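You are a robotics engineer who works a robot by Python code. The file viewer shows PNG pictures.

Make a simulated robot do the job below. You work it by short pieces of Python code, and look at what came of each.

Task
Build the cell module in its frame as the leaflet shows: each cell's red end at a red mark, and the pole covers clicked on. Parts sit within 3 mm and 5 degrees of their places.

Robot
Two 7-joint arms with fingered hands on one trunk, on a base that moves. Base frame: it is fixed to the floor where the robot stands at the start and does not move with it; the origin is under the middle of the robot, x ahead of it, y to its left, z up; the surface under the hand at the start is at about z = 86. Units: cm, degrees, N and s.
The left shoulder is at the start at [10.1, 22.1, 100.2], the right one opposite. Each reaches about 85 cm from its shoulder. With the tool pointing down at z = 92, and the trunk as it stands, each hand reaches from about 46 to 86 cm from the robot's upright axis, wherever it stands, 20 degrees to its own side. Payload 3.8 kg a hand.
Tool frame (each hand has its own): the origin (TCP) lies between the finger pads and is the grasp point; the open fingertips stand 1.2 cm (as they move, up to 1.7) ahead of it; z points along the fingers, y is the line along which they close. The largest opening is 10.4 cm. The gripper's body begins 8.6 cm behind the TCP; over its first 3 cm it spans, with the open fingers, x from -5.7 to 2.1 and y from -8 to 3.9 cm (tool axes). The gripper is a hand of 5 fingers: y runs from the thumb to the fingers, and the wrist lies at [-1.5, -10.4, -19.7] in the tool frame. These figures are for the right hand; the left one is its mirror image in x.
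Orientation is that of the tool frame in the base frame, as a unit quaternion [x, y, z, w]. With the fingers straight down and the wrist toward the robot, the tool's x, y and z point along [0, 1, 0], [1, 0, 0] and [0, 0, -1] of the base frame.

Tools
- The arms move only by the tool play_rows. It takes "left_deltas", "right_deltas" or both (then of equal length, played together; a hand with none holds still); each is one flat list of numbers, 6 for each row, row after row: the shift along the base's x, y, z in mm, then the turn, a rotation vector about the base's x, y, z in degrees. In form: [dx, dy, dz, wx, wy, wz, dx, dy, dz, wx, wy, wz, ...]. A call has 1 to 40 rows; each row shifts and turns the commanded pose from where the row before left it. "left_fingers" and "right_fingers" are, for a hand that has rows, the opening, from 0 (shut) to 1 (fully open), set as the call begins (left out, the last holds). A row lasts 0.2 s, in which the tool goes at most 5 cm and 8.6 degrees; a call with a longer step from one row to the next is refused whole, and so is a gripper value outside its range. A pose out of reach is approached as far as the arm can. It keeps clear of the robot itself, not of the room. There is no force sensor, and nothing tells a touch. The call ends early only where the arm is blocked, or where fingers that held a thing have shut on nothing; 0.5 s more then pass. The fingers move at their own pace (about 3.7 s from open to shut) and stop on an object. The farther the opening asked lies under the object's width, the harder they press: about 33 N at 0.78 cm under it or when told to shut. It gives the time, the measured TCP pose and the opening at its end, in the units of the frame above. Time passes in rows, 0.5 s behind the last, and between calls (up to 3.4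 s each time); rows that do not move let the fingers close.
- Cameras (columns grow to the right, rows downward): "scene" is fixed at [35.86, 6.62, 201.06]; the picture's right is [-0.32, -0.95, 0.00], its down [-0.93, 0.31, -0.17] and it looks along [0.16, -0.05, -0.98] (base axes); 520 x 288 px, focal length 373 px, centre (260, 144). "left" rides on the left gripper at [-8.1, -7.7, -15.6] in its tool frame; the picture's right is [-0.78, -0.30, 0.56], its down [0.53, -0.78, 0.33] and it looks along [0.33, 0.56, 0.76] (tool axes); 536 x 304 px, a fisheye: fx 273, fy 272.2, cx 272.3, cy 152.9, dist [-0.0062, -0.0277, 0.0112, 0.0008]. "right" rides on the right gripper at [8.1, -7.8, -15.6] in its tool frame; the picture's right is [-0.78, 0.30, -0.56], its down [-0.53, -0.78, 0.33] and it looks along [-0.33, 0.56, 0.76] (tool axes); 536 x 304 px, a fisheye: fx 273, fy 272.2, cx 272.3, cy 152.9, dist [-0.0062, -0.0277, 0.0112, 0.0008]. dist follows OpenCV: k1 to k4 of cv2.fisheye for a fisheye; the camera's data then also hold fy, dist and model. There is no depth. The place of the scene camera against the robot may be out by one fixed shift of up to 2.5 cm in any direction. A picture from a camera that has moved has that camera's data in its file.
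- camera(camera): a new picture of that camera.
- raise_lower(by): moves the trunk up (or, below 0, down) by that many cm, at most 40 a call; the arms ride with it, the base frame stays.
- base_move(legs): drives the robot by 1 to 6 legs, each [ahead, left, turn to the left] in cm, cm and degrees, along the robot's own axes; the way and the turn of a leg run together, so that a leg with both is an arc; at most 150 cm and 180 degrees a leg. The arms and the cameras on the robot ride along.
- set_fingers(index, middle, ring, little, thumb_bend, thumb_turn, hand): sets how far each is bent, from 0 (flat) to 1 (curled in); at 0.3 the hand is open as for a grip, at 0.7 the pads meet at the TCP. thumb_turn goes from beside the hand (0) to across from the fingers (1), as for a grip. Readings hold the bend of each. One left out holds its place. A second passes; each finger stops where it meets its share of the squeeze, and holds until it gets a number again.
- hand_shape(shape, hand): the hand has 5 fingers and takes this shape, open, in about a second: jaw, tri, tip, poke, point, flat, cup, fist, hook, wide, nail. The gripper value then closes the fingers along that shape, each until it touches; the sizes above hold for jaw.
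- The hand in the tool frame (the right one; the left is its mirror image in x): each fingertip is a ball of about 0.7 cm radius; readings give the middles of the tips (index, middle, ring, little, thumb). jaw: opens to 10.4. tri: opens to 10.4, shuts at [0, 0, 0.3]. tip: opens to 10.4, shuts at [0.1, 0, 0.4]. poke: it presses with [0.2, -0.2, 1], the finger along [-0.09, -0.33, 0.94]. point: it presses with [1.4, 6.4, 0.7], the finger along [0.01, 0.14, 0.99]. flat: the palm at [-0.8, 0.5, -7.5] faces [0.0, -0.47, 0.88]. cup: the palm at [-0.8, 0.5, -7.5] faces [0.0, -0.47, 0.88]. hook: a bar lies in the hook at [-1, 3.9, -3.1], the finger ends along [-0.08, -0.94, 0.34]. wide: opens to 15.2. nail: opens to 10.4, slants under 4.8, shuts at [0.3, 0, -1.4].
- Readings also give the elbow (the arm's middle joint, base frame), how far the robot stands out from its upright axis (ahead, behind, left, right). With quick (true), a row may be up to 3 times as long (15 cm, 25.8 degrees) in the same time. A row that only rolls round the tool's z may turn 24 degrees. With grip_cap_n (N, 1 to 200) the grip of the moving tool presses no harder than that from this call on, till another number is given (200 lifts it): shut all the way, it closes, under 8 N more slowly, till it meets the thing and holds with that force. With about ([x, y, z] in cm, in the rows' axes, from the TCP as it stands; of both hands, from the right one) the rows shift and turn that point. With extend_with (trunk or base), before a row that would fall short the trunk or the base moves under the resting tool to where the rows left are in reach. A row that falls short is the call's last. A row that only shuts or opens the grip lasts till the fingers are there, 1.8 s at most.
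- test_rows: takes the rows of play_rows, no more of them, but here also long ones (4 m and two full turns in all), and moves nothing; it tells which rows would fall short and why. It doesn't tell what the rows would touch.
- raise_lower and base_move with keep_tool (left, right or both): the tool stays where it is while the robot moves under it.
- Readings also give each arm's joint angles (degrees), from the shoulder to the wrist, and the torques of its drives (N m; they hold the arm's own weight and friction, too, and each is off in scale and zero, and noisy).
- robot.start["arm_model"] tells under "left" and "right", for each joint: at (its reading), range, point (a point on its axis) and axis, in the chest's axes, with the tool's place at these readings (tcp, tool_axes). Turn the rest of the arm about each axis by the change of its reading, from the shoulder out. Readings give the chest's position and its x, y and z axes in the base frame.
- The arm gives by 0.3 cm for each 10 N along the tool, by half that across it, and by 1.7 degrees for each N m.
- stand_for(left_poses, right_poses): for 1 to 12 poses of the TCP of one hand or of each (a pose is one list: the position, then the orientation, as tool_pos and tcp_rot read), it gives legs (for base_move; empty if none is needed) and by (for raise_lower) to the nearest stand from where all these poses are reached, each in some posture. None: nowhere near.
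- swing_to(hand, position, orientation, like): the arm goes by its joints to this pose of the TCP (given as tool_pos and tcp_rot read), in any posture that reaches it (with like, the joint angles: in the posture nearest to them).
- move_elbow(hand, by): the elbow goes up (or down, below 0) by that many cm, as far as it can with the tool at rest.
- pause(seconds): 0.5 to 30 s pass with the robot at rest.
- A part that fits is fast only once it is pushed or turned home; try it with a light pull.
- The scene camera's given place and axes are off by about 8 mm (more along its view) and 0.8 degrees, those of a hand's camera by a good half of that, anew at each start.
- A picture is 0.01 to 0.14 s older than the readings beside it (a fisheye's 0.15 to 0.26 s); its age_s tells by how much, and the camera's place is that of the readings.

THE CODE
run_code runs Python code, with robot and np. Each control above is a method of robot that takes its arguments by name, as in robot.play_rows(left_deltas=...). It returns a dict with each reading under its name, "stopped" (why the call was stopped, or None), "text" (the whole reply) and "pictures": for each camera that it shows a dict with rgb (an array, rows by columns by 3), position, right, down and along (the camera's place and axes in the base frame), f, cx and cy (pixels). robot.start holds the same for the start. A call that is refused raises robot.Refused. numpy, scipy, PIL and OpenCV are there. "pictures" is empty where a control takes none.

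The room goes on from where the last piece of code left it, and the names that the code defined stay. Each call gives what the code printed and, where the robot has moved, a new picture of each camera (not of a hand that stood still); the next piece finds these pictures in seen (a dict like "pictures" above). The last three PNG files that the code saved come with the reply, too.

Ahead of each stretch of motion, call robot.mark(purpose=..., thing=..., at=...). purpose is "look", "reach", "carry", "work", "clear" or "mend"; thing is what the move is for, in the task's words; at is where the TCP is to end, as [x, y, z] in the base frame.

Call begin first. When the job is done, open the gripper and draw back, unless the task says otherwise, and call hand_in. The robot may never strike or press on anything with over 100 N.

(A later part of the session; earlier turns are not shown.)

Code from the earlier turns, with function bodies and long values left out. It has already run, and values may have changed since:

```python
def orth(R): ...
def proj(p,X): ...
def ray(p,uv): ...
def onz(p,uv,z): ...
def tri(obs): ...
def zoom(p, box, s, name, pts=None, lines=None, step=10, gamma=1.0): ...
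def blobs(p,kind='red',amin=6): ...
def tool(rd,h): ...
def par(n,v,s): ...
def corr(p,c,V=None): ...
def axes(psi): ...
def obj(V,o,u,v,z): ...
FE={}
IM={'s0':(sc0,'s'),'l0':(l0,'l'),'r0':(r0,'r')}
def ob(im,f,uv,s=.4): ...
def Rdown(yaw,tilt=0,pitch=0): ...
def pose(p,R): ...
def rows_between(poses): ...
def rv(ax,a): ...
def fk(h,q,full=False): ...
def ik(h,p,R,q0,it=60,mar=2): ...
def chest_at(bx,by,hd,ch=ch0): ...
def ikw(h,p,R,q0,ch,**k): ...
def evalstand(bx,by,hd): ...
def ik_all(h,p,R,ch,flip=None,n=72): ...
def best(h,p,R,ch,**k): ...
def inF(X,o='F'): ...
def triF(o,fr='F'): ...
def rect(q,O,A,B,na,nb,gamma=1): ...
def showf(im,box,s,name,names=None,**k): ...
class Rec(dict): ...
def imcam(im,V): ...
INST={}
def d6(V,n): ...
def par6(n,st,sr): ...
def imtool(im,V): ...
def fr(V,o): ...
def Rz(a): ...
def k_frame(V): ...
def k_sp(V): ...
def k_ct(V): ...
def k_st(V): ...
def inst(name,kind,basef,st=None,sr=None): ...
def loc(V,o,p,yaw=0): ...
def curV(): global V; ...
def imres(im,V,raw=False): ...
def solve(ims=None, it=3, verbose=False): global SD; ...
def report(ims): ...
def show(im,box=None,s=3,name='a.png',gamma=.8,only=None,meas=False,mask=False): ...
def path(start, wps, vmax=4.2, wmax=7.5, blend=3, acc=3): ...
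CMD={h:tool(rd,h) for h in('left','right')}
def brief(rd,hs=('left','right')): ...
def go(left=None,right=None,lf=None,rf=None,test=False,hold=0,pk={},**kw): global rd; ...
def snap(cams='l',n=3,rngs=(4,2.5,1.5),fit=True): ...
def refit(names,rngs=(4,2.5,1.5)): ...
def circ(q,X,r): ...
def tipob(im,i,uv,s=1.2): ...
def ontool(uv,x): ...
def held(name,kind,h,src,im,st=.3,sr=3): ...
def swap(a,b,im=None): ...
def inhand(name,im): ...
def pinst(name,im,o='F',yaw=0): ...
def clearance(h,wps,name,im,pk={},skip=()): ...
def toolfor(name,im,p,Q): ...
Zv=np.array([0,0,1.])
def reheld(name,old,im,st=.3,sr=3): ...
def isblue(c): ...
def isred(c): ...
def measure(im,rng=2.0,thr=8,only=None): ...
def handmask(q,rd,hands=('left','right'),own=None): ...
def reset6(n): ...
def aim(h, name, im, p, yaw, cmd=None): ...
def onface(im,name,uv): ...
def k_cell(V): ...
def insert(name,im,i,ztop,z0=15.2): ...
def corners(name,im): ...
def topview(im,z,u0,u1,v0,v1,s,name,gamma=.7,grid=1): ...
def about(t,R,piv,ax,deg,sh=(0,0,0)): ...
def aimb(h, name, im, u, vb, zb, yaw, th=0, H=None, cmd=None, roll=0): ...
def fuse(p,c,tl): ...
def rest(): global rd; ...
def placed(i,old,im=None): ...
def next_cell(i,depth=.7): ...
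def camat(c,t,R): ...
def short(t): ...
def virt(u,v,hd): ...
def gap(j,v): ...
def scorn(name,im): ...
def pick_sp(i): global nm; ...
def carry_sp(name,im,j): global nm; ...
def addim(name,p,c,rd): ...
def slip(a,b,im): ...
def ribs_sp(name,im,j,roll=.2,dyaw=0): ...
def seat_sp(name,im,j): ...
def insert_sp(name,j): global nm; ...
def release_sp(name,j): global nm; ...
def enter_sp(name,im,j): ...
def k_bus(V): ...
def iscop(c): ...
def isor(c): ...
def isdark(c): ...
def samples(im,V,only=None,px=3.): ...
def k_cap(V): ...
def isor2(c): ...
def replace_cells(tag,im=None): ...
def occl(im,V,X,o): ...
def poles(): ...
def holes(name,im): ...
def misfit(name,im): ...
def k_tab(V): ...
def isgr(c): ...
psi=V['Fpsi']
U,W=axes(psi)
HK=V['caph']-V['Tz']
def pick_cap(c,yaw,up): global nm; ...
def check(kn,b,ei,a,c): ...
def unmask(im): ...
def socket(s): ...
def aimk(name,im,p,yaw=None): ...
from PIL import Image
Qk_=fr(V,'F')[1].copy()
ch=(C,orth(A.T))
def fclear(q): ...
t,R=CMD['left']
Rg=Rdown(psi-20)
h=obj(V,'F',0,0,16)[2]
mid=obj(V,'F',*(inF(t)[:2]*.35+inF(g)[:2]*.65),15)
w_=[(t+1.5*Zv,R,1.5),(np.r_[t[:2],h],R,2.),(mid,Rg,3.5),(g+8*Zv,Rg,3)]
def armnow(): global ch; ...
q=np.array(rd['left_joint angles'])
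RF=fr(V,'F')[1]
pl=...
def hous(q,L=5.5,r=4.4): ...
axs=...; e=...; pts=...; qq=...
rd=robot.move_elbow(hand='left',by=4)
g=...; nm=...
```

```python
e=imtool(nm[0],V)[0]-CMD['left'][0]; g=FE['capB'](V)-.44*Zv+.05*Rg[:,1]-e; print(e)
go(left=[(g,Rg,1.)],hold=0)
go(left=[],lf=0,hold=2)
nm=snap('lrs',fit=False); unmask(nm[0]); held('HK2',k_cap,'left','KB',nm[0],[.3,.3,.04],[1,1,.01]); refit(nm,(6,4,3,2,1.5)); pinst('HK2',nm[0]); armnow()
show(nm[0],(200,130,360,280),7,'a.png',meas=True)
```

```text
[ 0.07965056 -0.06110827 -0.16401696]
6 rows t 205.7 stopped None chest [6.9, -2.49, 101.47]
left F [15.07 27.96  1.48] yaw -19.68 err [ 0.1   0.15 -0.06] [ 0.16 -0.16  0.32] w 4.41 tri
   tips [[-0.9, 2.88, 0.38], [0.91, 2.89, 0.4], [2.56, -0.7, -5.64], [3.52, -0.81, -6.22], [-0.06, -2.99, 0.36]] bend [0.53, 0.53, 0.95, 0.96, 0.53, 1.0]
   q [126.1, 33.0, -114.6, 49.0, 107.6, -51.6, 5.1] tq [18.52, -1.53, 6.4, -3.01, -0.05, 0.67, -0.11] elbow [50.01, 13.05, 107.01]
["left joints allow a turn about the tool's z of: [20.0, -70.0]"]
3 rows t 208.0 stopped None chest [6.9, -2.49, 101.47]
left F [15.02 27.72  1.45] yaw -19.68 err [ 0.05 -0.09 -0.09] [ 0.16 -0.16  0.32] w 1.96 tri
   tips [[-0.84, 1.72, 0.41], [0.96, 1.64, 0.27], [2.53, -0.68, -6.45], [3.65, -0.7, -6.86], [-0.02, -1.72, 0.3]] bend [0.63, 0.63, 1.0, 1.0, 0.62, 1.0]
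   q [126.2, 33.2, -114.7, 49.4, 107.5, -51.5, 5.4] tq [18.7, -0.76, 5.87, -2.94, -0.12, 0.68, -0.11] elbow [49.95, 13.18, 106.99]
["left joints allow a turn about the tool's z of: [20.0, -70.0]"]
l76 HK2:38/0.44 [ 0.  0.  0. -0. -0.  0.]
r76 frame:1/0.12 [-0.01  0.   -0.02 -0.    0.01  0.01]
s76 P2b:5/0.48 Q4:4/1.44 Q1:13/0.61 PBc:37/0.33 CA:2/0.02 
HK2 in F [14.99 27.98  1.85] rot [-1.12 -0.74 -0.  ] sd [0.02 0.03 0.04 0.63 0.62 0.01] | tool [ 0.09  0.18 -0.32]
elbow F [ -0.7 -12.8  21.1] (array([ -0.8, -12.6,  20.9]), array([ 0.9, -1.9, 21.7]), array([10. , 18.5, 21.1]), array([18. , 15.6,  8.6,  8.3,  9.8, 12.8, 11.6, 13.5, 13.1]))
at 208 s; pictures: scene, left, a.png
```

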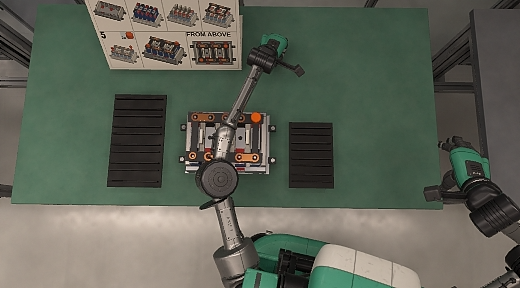

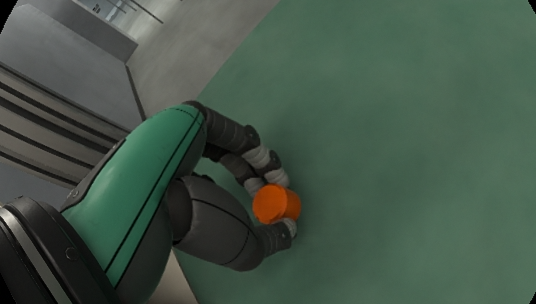

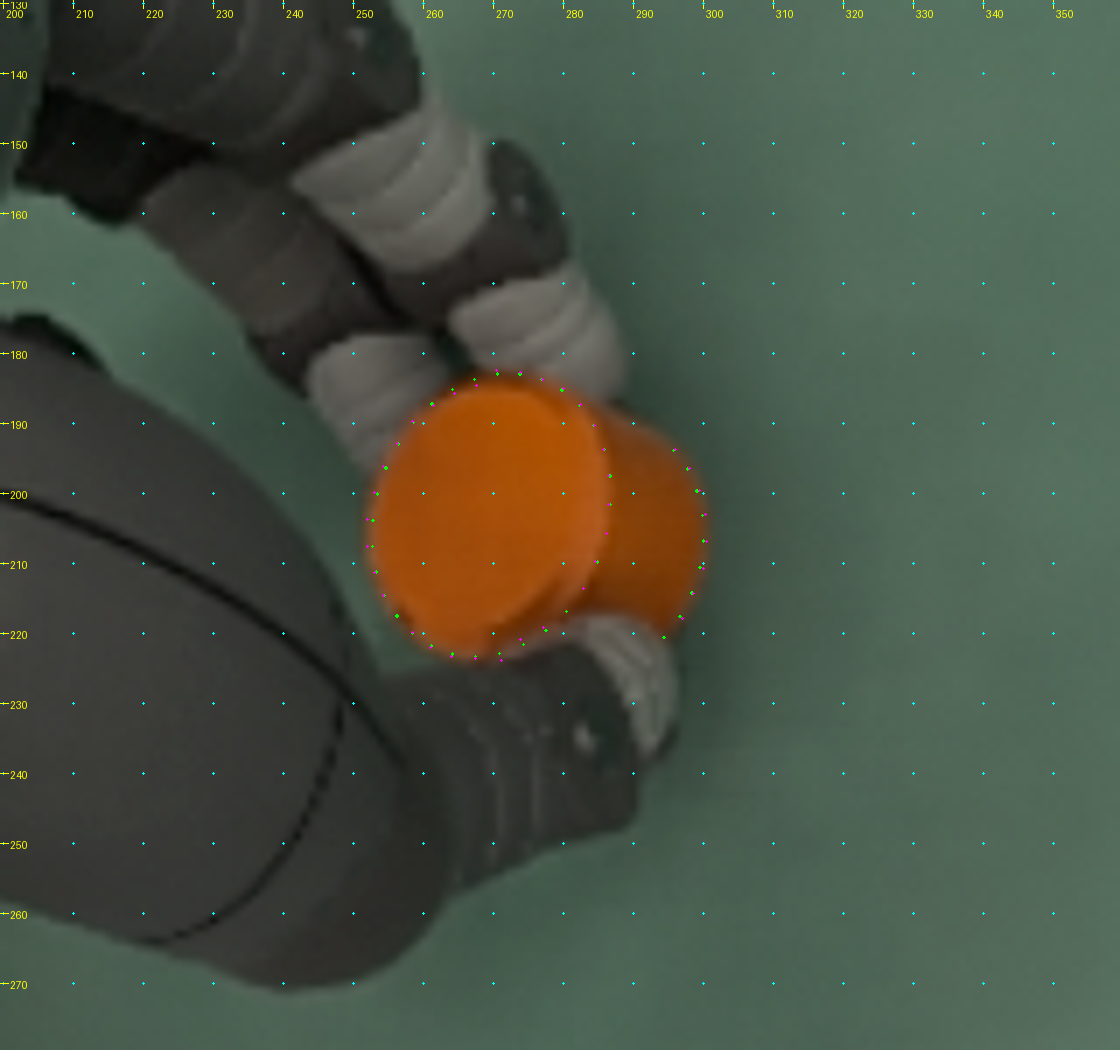

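```python
p0,R0=CMD['left']; s=socket(-1); hv=(obj(V,'F',s[0]-.03,s[1]-.08,s[2]+.6+HK-.5),R0)
robot.mark(purpose="carry",thing="pole cover",at=[float(x) for x in hv[0]-1.5*Zv])
wps=[(p0+2*Zv,R0,1.2),(p0+10*Zv-3*W-1.5*U,R0,3),(obj(V,'F',7,16,17.3),R0,3.8),(obj(V,'F',s[0]+1.2,s[1]+1.6,17.3),R0,3.8),(hv[0]+1.4*Zv,R0,2),(*hv,.8)]
go(left=wps+[(hv[0]-3*Zv,R0,1)],test=True,pk=dict(blend=1.8))
q=np.array(rd['left_joint angles'])
for pp,RR in path(CMD['left'],wps,blend=1.8)[::2]:
    q,e=ikw('left',pp,RR,q,ch,it=12); print(inF(pp).round(1),q.round(0),hous(q),fclear(q)[0],fclear(q)[3].min())
```

```text
TEST 23 rows: every row is in reach
[15.  27.8  1.5] [ 126.   33. -115.   49.  108.  -52.    5.] 4.6 [ -0.8 -12.6  20.9] 8.4
[15.  27.8  2.8] [ 127.   33. -114.   48.  108.  -53.    5.] 5.1 [ -0.6 -12.7  21.4] 9.1
[14.3 26.4  7.2] [ 132.   35. -114.   52.  108.  -57.    5.] 7.4 [ -1.8 -13.7  23.4] 11.8
[12.6 23.7 12.1] [ 140.   40. -114.   59.  107.  -62.    7.] 10.5 [ -4.4 -15.7  25.6] 15.3
[ 8.9 18.5 15.6] [ 149.   51. -116.   72.  105.  -67.   10.] 13.5 [ -9.5 -19.6  26.6] 18.6
[ 4.7 12.9 17.3] [ 157.   62. -117.   85.  102.  -73.   12.] 15.6 [-14.2 -23.9  25.3] 20.3
[ 0.4  6.9 17.3] [ 165.   76. -117.   97.   99.  -80.   12.] 17.8 [-18.1 -28.2  21.6] 20.9
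[-4.   0.9 17.3] [ 168.   89. -110.  106.   96.  -91.   10.] 20.0 [-20.3 -31.7  16.7] 22.0
[-7.6 -4.1 16.6] [ 168.   99. -103.  111.   95.  -99.    6.] 22.3 [-21.  -34.5  12.5] 23.7
[-8.7 -5.5 14.3] [ 168.  105. -103.  115.   94. -100.    4.] 23.9 [-21.  -36.1   9.9] 23.2
[-8.7 -5.5 13.4] [ 167.  106. -103.  116.   93.  -99.    4.] 24.2 [-20.9 -36.5   9.4] 22.8
at 208 s; pictures: scene
```

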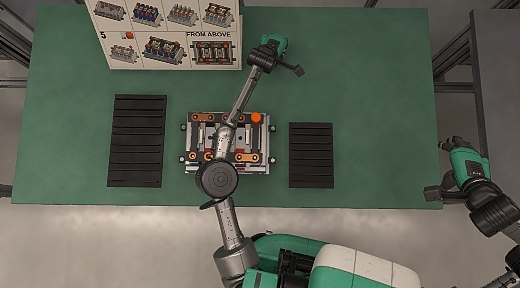

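```python
go(left=wps,pk=dict(blend=1.8),hold=2); armnow()
nm=snap('lrs',fit=False); unmask(nm[0])
pl_=np.array([-.02,.07,-.54]); Ql_=inhand('HK2','l76')[1].copy()
inst('HK3',k_cap,lambda V,im:(imtool('l'+im[1:],V)[0]+imtool('l'+im[1:],V)[1]@pl_,imtool('l'+im[1:],V)[1]@Ql_),[.1,.1,.15],[2,2,.01]); swap('HK2','HK3',nm[0])
refit(nm,(6,4,3,2,1.5)); pinst('HK3',nm[0]); pinst('PBc',nm[0],yaw=-90)
def socket(s,n='PBc'):
    p,Q=INST[n][1](V,'l1'); return inF(p+Q@np.array([-s*V['bx0'],2*s*V['bp0'],V['bsz']]))
print(socket(-1).round(2))
show(nm[0],(200,130,400,304),6,'a.png',meas=True)
```

```text
22 rows t 212.7 stopped None chest [6.9, -2.49, 101.45]
left F [-8.61 -5.57 13.27] yaw -19.68 err [ 0.07 -0.03 -0.16] [ 0.16 -0.16  0.32] w 1.83 tri
   tips [[-0.87, 1.55, 0.25], [1.17, 1.59, 0.26], [2.5, -0.54, -6.55], [3.77, -0.58, -7.03], [-0.02, -1.72, 0.3]] bend [0.63, 0.64, 1.0, 1.0, 0.62, 1.0]
   q [148.4, 105.9, -87.6, 116.3, 96.7, -93.9, 4.1] tq [3.83, -7.16, 6.17, -0.81, -0.11, 0.64, -0.09] elbow [32.97, 41.37, 97.1]
["left joints allow a turn about the tool's z of: [80.0, -60.0]"]
elbow F [-21.4 -38.4  11.2] (array([-21.3, -38.3,  11.1]), array([-20.7, -30.1,  18.4]), array([-13.6, -14.9,  33. ]), array([31.3, 30.2, 29.8, 26.6, 36.5, 23.2, 34.1, 32.7, 28.2]))
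l77 frame:24/0.09 P2b:46/0.29 P4b:48/0.29 P1b:12/0.19 P3b:20/0.14 P5b:20/0.20 Q4:48/0.38 Q3:46/0.29 Q2:68/0.59 Q1:36/0.60 PBc:225/0.34 CA:20/0.12 HK3:38/0.17 [ 0.01 -0.06  0.03 -0.05  0.04 -0.06]
r77 frame:1/0.04 [-0.    0.   -0.01 -0.    0.    0.  ]
s77 frame:2/0.50 P2b:10/0.35 P4b:10/0.21 P5b:2/2.29 Q4:19/0.83 Q3:17/1.07 Q2:14/0.63 Q1:10/0.66 PBc:59/0.46 CA:8/0.22 HK3:2/1.20 
HK3 in F [-8.55 -5.48 13.87] rot [-1.35 -0.51 -0.09] sd [0.02 0.04 0.06 0.71 0.7  0.01] | tool [ 0.01  0.1  -0.56]
PBc in F [-0.02  0.01  9.87] rot [ 0.14 -0.06 -0.83] sd [0.01 0.01 0.02 0.1  0.1  0.06] | tool [-6.14  8.14  3.49]
[-8.69 -5.46 11.34]
at 213 s; pictures: scene, left, a.png
```

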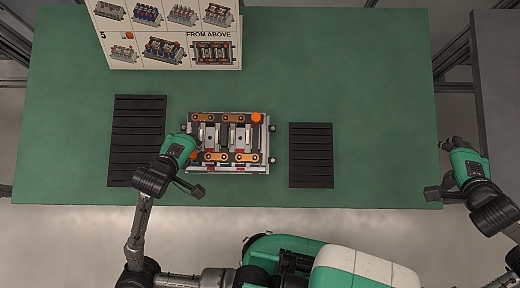

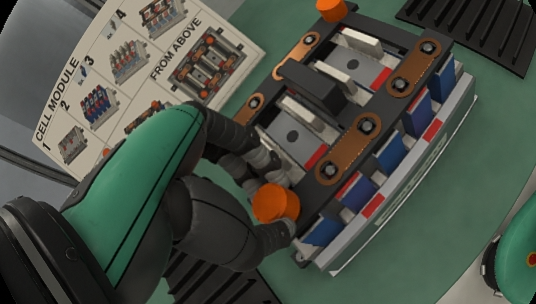

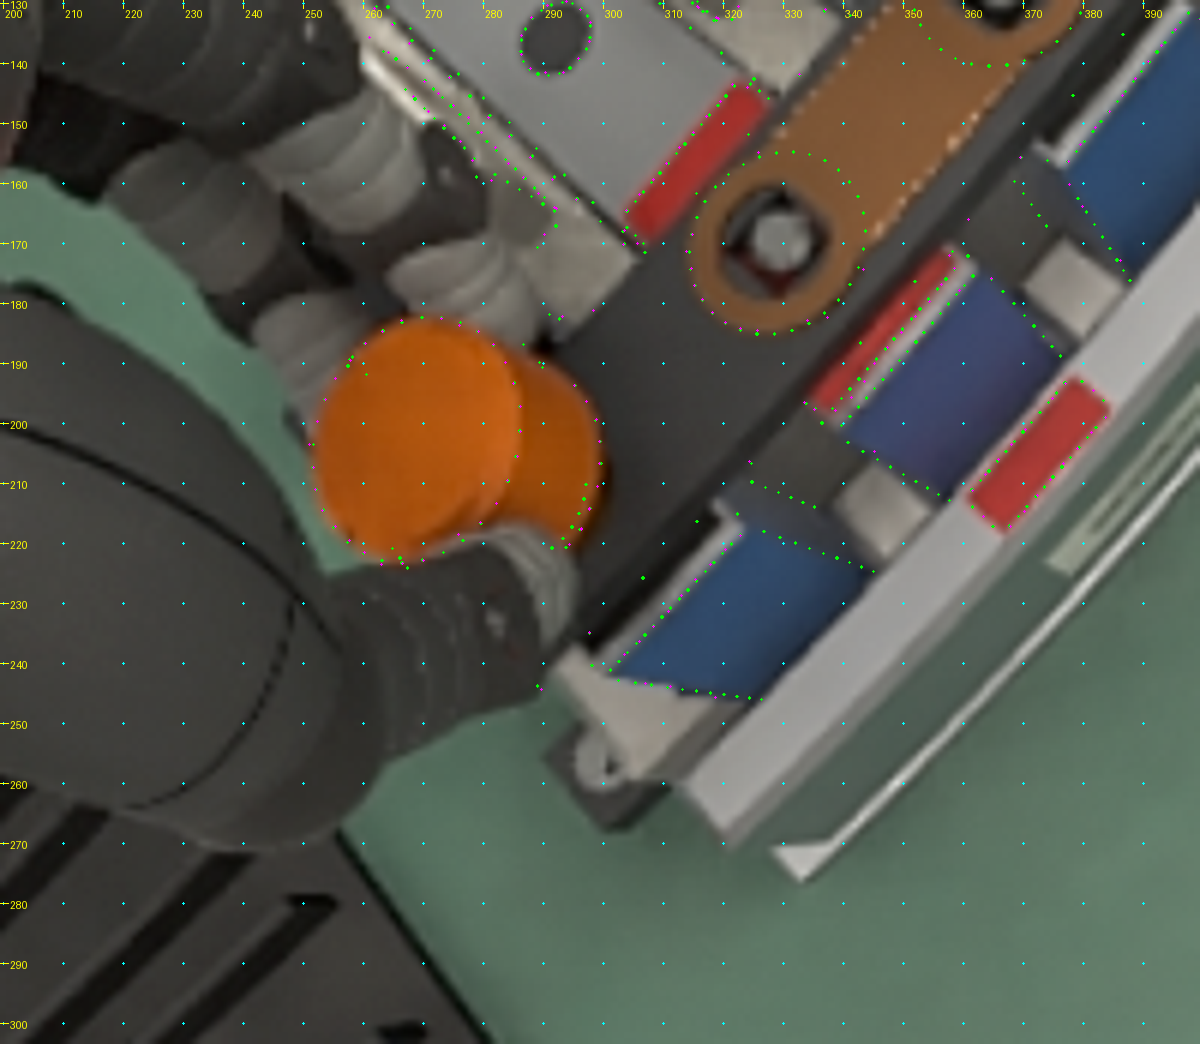

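```python
s=socket(-1); pB,RB=aimk('HK3',nm[0],[s[0],s[1],12.42]); t=CMD['left'][0]
robot.mark(purpose="work",thing="pole cover",at=[float(x) for x in pB])
go(left=[(np.r_[pB[:2],t[2]-.35],RB,.45),(pB,RB,.35)],hold=1,pk=dict(blend=.1))
nm=snap('lrs',fit=False); unmask(nm[0]); reheld('HK4','HK3',nm[0],[.1,.1,.3],[2,2,.01]); refit(nm,(4,3,2,1.5)); pinst('HK4',nm[0]); slip('HK3','HK4',nm[0])
show(nm[0],(200,130,400,304),6,'a.png',meas=True)
```

```text
6 rows t 214.2 stopped None chest [6.89, -2.48, 101.44]
left F [-8.71 -5.52 11.95] yaw -19.68 err [ 0.12  0.   -0.03] [ 0.16 -0.16  0.32] w 1.84 tri
   tips [[-0.87, 1.55, 0.25], [1.17, 1.59, 0.26], [2.5, -0.54, -6.55], [3.77, -0.58, -7.03], [0.09, -1.73, 0.36]] bend [0.64, 0.64, 1.0, 1.0, 0.62, 1.0]
   q [147.3, 107.8, -88.6, 117.7, 96.1, -92.0, 3.4] tq [3.38, -6.73, 6.26, -0.14, -0.27, 0.78, -0.07] elbow [32.23, 41.47, 96.46]
["left joints allow a turn about the tool's z of: [80.0, -60.0]"]
l78 frame:24/0.11 P2b:50/0.30 P4b:50/0.31 P1b:14/0.29 P3b:22/0.18 P5b:21/0.24 Q4:54/0.32 Q3:47/0.27 Q2:71/0.39 Q1:29/0.57 PBc:215/0.43 CA:8/0.06 HK4:38/0.23 [ 0.02 -0.02 -0.   -0.01  0.07 -0.03]
r78 frame:1/0.08 [-0.01  0.   -0.01 -0.    0.01  0.01]
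s78 frame:2/0.41 P2b:10/0.36 P4b:10/0.20 P5b:2/1.71 Q4:17/0.64 Q3:18/1.08 Q2:16/0.48 Q1:11/0.56 PBc:56/0.51 CA:8/0.27 HK4:2/0.98 
HK4 in F [-8.68 -5.45 12.56] rot [-1.24 -0.34 -0.01] sd [0.02 0.04 0.06 0.71 0.7  0.01] | tool [ 0.03  0.07 -0.6 ]
slip [ 0.02 -0.04 -0.04] [ 0.07  0.09 -0.  ]
at 214 s; pictures: scene, left, a.png
```

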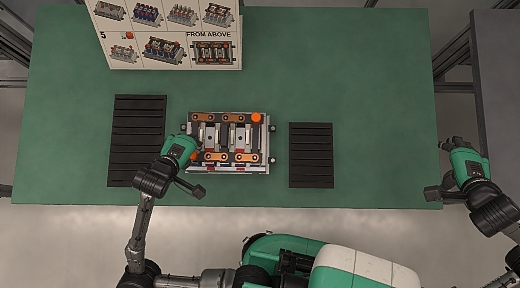

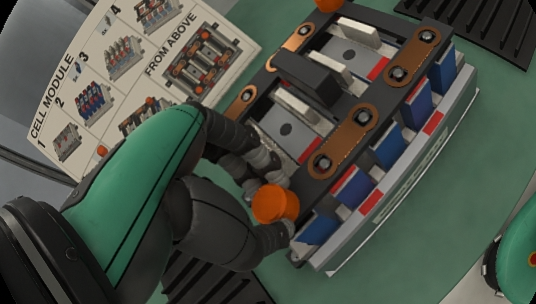

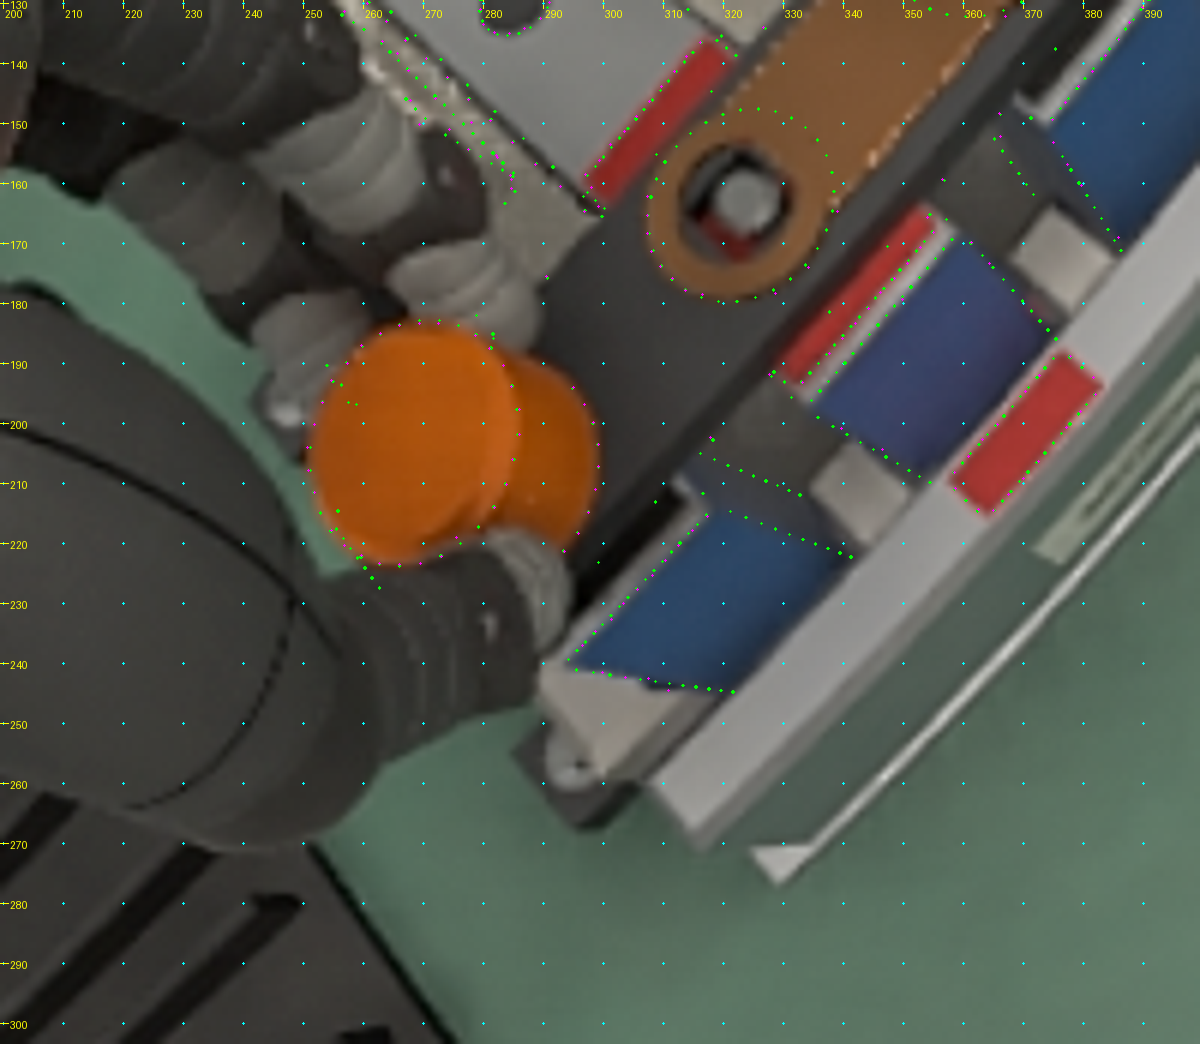

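```python
go(left=[(pB-1.2*Zv,RB,.28)],hold=1)
nm=snap('lrs',fit=False); unmask(nm[0]); reheld('HK5','HK4',nm[0],[.1,.1,.3],[2,2,.01]); refit(nm,(6,4,3,2,1.5)); pinst('HK5',nm[0]); slip('HK4','HK5',nm[0]); imP=nm[0]
show(nm[0],(200,130,400,304),6,'a.png',meas=True)
```

```text
9 rows t 216.1 stopped None chest [6.62, -2.49, 101.58]
left F [-8.71 -5.53 11.67] yaw -19.58 err [ 0.12 -0.01  0.89] [ 1.05 -0.24  0.43] w 1.89 tri
   tips [[-0.96, 1.5, 0.25], [1.17, 1.59, 0.26], [2.5, -0.54, -6.55], [3.77, -0.58, -7.03], [0.17, -1.75, 0.11]] bend [0.64, 0.64, 1.0, 1.0, 0.62, 1.0]
   q [146.7, 108.6, -88.6, 118.1, 95.7, -90.6, 2.9] tq [-3.62, -4.31, -1.66, 0.7, 0.07, -1.52, -0.27] elbow [31.9, 41.72, 96.18]
["left joints allow a turn about the tool's z of: [80.0, -70.0]"]
l79 frame:31/0.12 P2b:53/0.33 P4b:55/0.28 P1b:12/0.13 P3b:25/0.17 P5b:21/0.33 Q4:51/0.33 Q3:46/0.30 Q2:73/0.40 Q1:29/0.44 PBc:220/0.31 CA:8/0.11 HK5:38/0.24 [-0.04 -0.    0.03  0.02  0.01 -0.06]
r79  [0. 0. 0. 0. 0. 0.]
s79 frame:2/0.21 P2b:10/0.35 P4b:10/0.20 P5b:2/1.95 Q4:16/0.71 Q3:19/1.08 Q2:16/0.65 Q1:11/0.59 PBc:55/0.39 CA:10/0.34 HK5:3/1.18 
HK5 in F [-8.72 -5.45 12.44] rot [-0.78 -0.16  0.07] sd [0.02 0.04 0.06 0.69 0.71 0.01] | tool [ 0.06  0.08 -0.69]
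slip [ 0.03  0.02 -0.09] [-0.52  0.22 -0.  ]
at 216 s; pictures: scene, a.png
```

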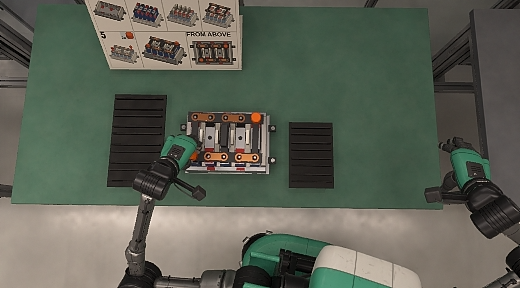

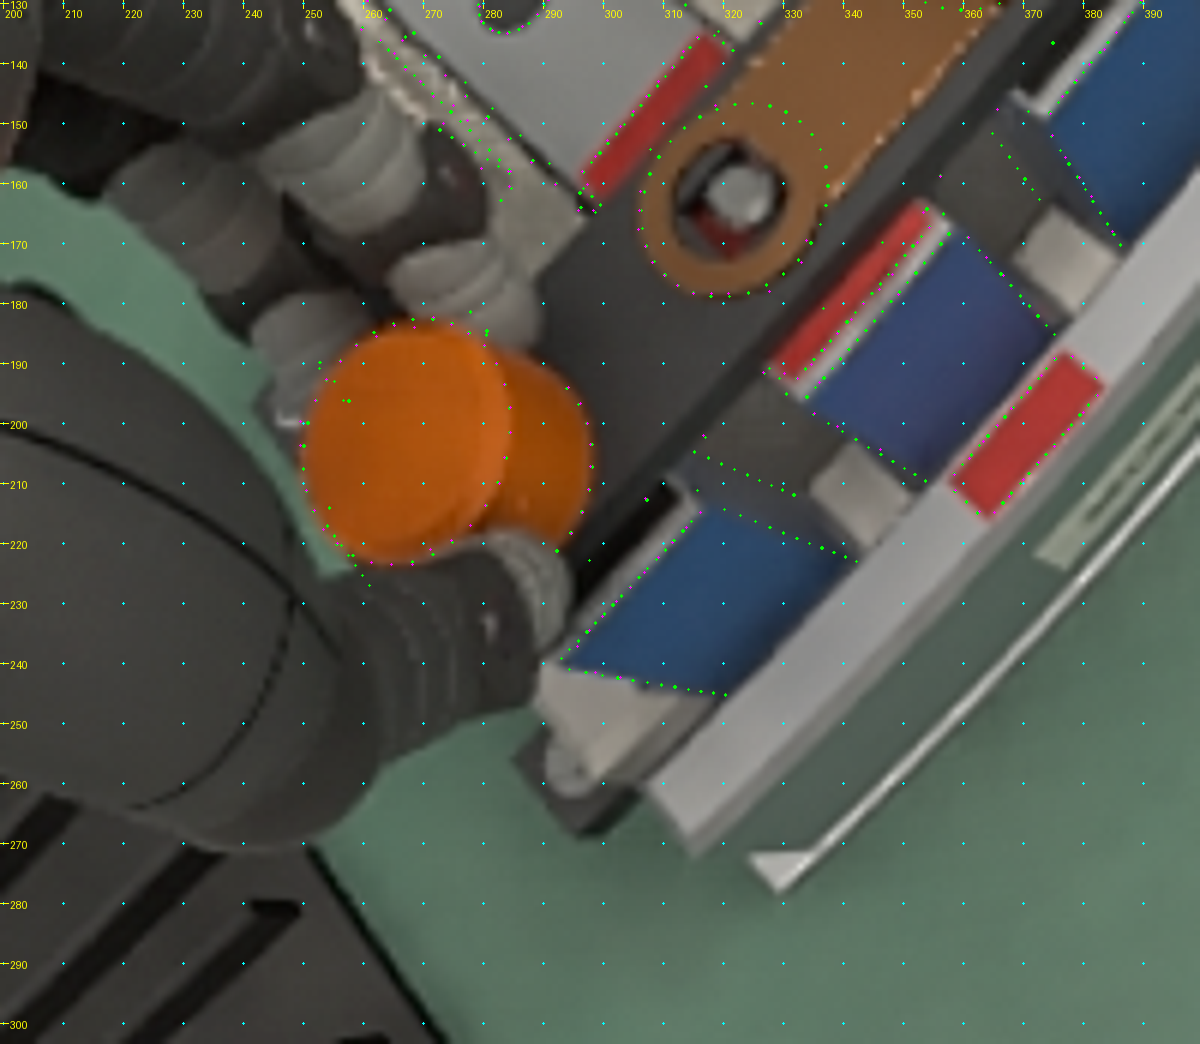

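```python
go(left=[(pB-.25*Zv,RB,.5),(pB+.2*Zv,RB,.2)],hold=2,pk=dict(blend=.05))
nm=snap('lrs',fit=False); unmask(nm[0]); reheld('HK6','HK5',nm[0],[.1,.1,.3],[2,2,.01])
pb,Qb=INST['PBc'][1](V,imP); pb=pb.copy(); Qb=Qb.copy()
inst('PBd',INST['PB'][0],lambda V,im,pb=pb,Qb=Qb:(pb,Qb),[.05,.05,.2],[1.5,1.5,.2]); swap('PBc','PBd',nm[0])
refit(nm,(6,4,3,2,1.5)); pinst('HK6',nm[0]); slip('HK5','HK6',nm[0]); pinst('PBc',imP,yaw=-90); pinst('PBd',nm[0],yaw=-90)
print('socket now',socket(-1,'PBd').round(2),'before',socket(-1).round(2))
a=IM[imP][0]['rgb'][100:254,210:500]; b=IM[nm[0]][0]['rgb'][100:254,210:500]
Image.fromarray(np.vstack([a,b])).resize((1160,1232),Image.LANCZOS).save('b.png')
```

```text
7 rows t 217.5 stopped None chest [6.87, -2.5, 101.44]
left F [-8.66 -5.58 12.08] yaw -19.68 err [ 0.17 -0.06 -0.1 ] [ 0.16 -0.16  0.32] w 1.87 tri
   tips [[-0.85, 1.56, 0.31], [1.17, 1.59, 0.26], [2.5, -0.54, -6.55], [3.77, -0.58, -7.03], [0.05, -1.68, 0.36]] bend [0.64, 0.64, 1.0, 1.0, 0.62, 1.0]
   q [146.5, 107.6, -87.7, 117.5, 96.4, -91.9, 3.3] tq [3.46, -7.8, 6.92, -0.69, -0.17, 0.73, -0.05] elbow [32.2, 41.42, 96.76]
["left joints allow a turn about the tool's z of: [80.0, -60.0]"]
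l80 frame:26/0.07 P2b:52/0.31 P4b:52/0.32 P1b:13/0.27 P3b:22/0.14 P5b:21/0.19 Q4:52/0.34 Q3:46/0.30 Q2:72/0.35 Q1:30/0.42 PBd:216/0.32 HK6:38/0.23 [-0.02  0.04 -0.01 -0.03  0.03 -0.02]
r80 frame:1/0.14 [-0.01  0.   -0.03 -0.01  0.02  0.02]
s80 frame:2/0.38 P2b:10/0.34 P4b:10/0.29 P5b:1/2.03 Q4:16/0.69 Q3:18/1.09 Q2:15/0.51 Q1:12/0.67 PBd:59/0.40 CA:9/0.30 HK6:1/0.03 
HK6 in F [-8.71 -5.44 12.67] rot [-1.35 -0.52 -0.06] sd [0.02 0.04 0.06 0.69 0.71 0.01] | tool [ 0.02  0.1  -0.59]
slip [-0.04  0.02  0.1 ] [ 0.31 -0.43  0.  ]
PBc in F [-0.03  0.02  9.88] rot [ 0.11  0.04 -0.93] sd [0.01 0.01 0.02 0.07 0.07 0.05] | tool [-6.29  8.1   2.02]
PBd in F [-0.06  0.01  9.99] rot [-0.64  0.14 -1.05] sd [0.02 0.01 0.02 0.11 0.11 0.08] | tool [-6.27  8.14  2.14]
socket now [-8.75 -5.41 11.56] before [-8.72 -5.43 11.36]
at 218 s; pictures: scene, left, b.png
```

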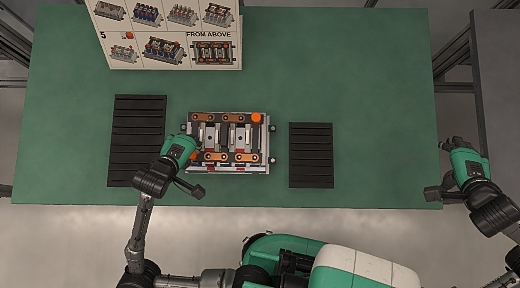

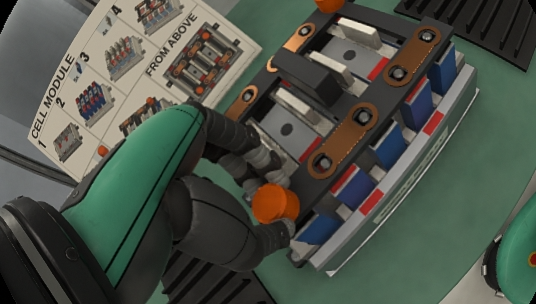

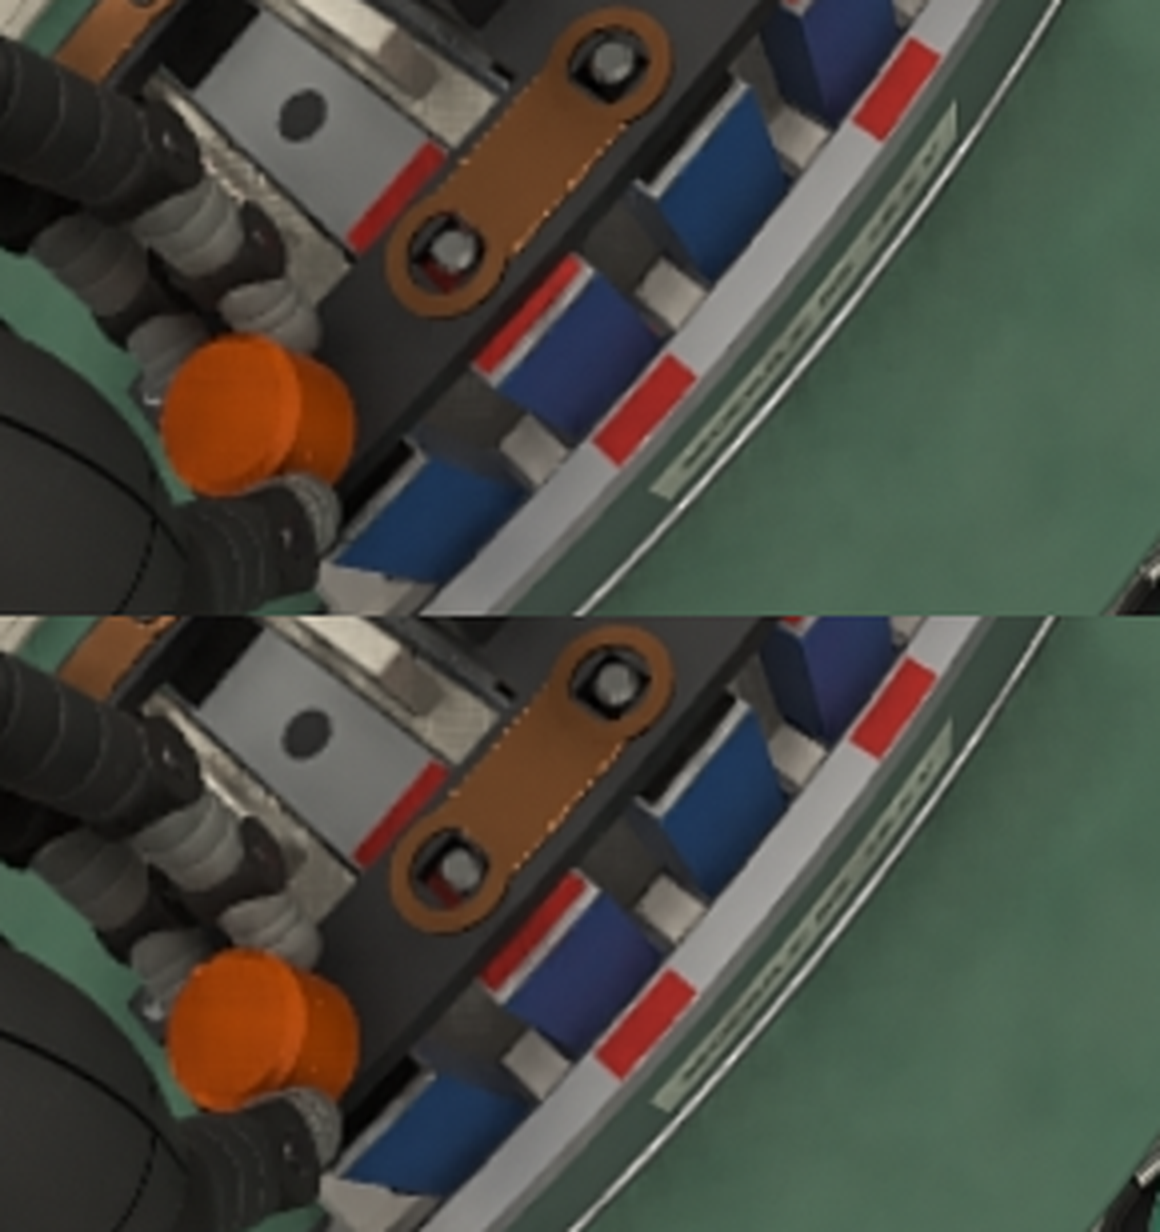

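```python
pe=obj(V,'F',-17,-4,23); pd_=pB-.2*Zv+.03*U-.04*W
wps=[(pd_+2.5*Zv,RB,1.2),(pd_+6*Zv,RB,2.5),(pe,RB,3.)]
go(left=wps,test=True,pk=dict(blend=1.5))
go(left=[(pd_,RB,.2)])
robot.mark(purpose="clear",thing="pole cover",at=[float(x) for x in pe])
go(left=[],lf=.3)
nm=snap('lrs',fit=False); unmask(nm[0])
inst('PBe',INST['PB'][0],lambda V,im,pb=pb,Qb=Qb:(pb,Qb),[.1,.1,.15],[1,1,.5]); swap('PBd','PBe',nm[0])
pk_=INST['HK5'][1](V,imP)[0].copy()
inst('CB',k_cap,lambda V,im,p=pk_,Q=Qk_:(p,Q),[.1,.1,.15],[1,1,.01]); swap('HK6','CB',nm[0])
Image.fromarray(IM[nm[0]][0]['rgb'][130:304,190:500]).resize((1240,696),Image.LANCZOS).save('a.png')
assert rd['left_width']>3
go(left=wps,pk=dict(blend=1.5),hold=1)
nm=snap('lrs',fit=False); unmask(nm[0]); refit(nm,(6,4,3,2,1.5))
Image.fromarray(IM[nm[0]][0]['rgb']).resize((1608,912),Image.LANCZOS).save('b.png')
Image.fromarray(IM[nm[-1]][0]['rgb']).resize((1560,864),Image.LANCZOS).save('c.png')
```

```text
TEST 8 rows: every row is in reach
5 rows t 218.6 stopped None chest [6.84, -2.49, 101.46]
left F [-8.73 -5.54 11.85] yaw -19.68 err [0.07 0.02 0.06] [ 0.32 -0.16  0.32] w 1.84 tri
   tips [[-0.85, 1.56, 0.31], [1.17, 1.59, 0.26], [2.5, -0.54, -6.55], [3.77, -0.58, -7.03], [0.05, -1.68, 0.36]] bend [0.64, 0.64, 1.0, 1.0, 0.62, 1.0]
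   q [146.3, 108.0, -87.8, 117.7, 96.2, -91.5, 3.2] tq [2.19, -6.48, 5.73, 0.01, -0.16, 0.54, -0.11] elbow [32.4, 41.74, 96.76]
["left joints allow a turn about the tool's z of: [80.0, -60.0]"]
1 rows t 220.1 stopped None chest [6.84, -2.49, 101.45]
left F [-8.76 -5.53 11.78] yaw -19.68 err [ 0.04  0.04 -0.01] [ 0.16 -0.16  0.32] w 3.37 tri
   tips [[-0.78, 2.22, 0.37], [0.79, 2.32, 0.31], [2.53, -0.52, -5.74], [3.77, -0.74, -6.32], [-0.05, -2.43, 0.3]] bend [0.58, 0.58, 0.96, 0.97, 0.57, 1.0]
   q [146.2, 108.1, -87.8, 117.9, 96.2, -91.6, 3.2] tq [3.28, -7.29, 5.7, 0.08, 0.01, 0.49, -0.01] elbow [32.13, 41.56, 96.43]
["left joints allow a turn about the tool's z of: [80.0, -60.0]"]
10 rows t 222.3 stopped None chest [6.88, -2.5, 101.45]
left F [-16.98  -3.93  22.83] yaw -19.79 err [ 0.02  0.07 -0.17] [ 0.   -0.32  0.22] w 3.21 tri
   tips [[-0.78, 2.22, 0.37], [0.91, 2.27, 0.5], [2.5, -0.64, -5.51], [3.71, -0.75, -6.21], [-0.05, -2.31, 0.34]] bend [0.58, 0.58, 0.95, 0.96, 0.58, 1.0]
   q [147.4, 91.4, -74.8, 87.4, 94.8, -107.3, -9.2] tq [5.08, -8.37, 5.57, 1.37, -0.01, 0.64, -0.04] elbow [37.75, 39.13, 102.15]
["left joints allow a turn about the tool's z of: [30.0, -40.0]"]
l82 frame:6/0.14 P2b:32/0.11 P4b:34/0.17 P1b:12/0.14 P3b:7/0.25 P5b:7/0.13 Q4:36/0.16 Q3:22/0.23 Q2:42/0.30 Q1:42/0.25 PBe:244/0.25 CA:27/0.21 CB:39/0.18 [-0.22 -0.21 -0.25 -0.12  0.09  0.04]
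r82 frame:1/0.15 [-0.01  0.   -0.03 -0.01  0.02  0.02]
s82 frame:2/0.22 P2b:10/0.33 P4b:10/0.21 P5b:1/1.66 Q4:16/0.71 Q3:18/1.07 Q2:15/0.81 Q1:13/0.38 PBe:66/0.35 CA:9/0.28 CB:9/0.61
at 222 s; pictures: scene, left, a.png, b.png, c.png
```

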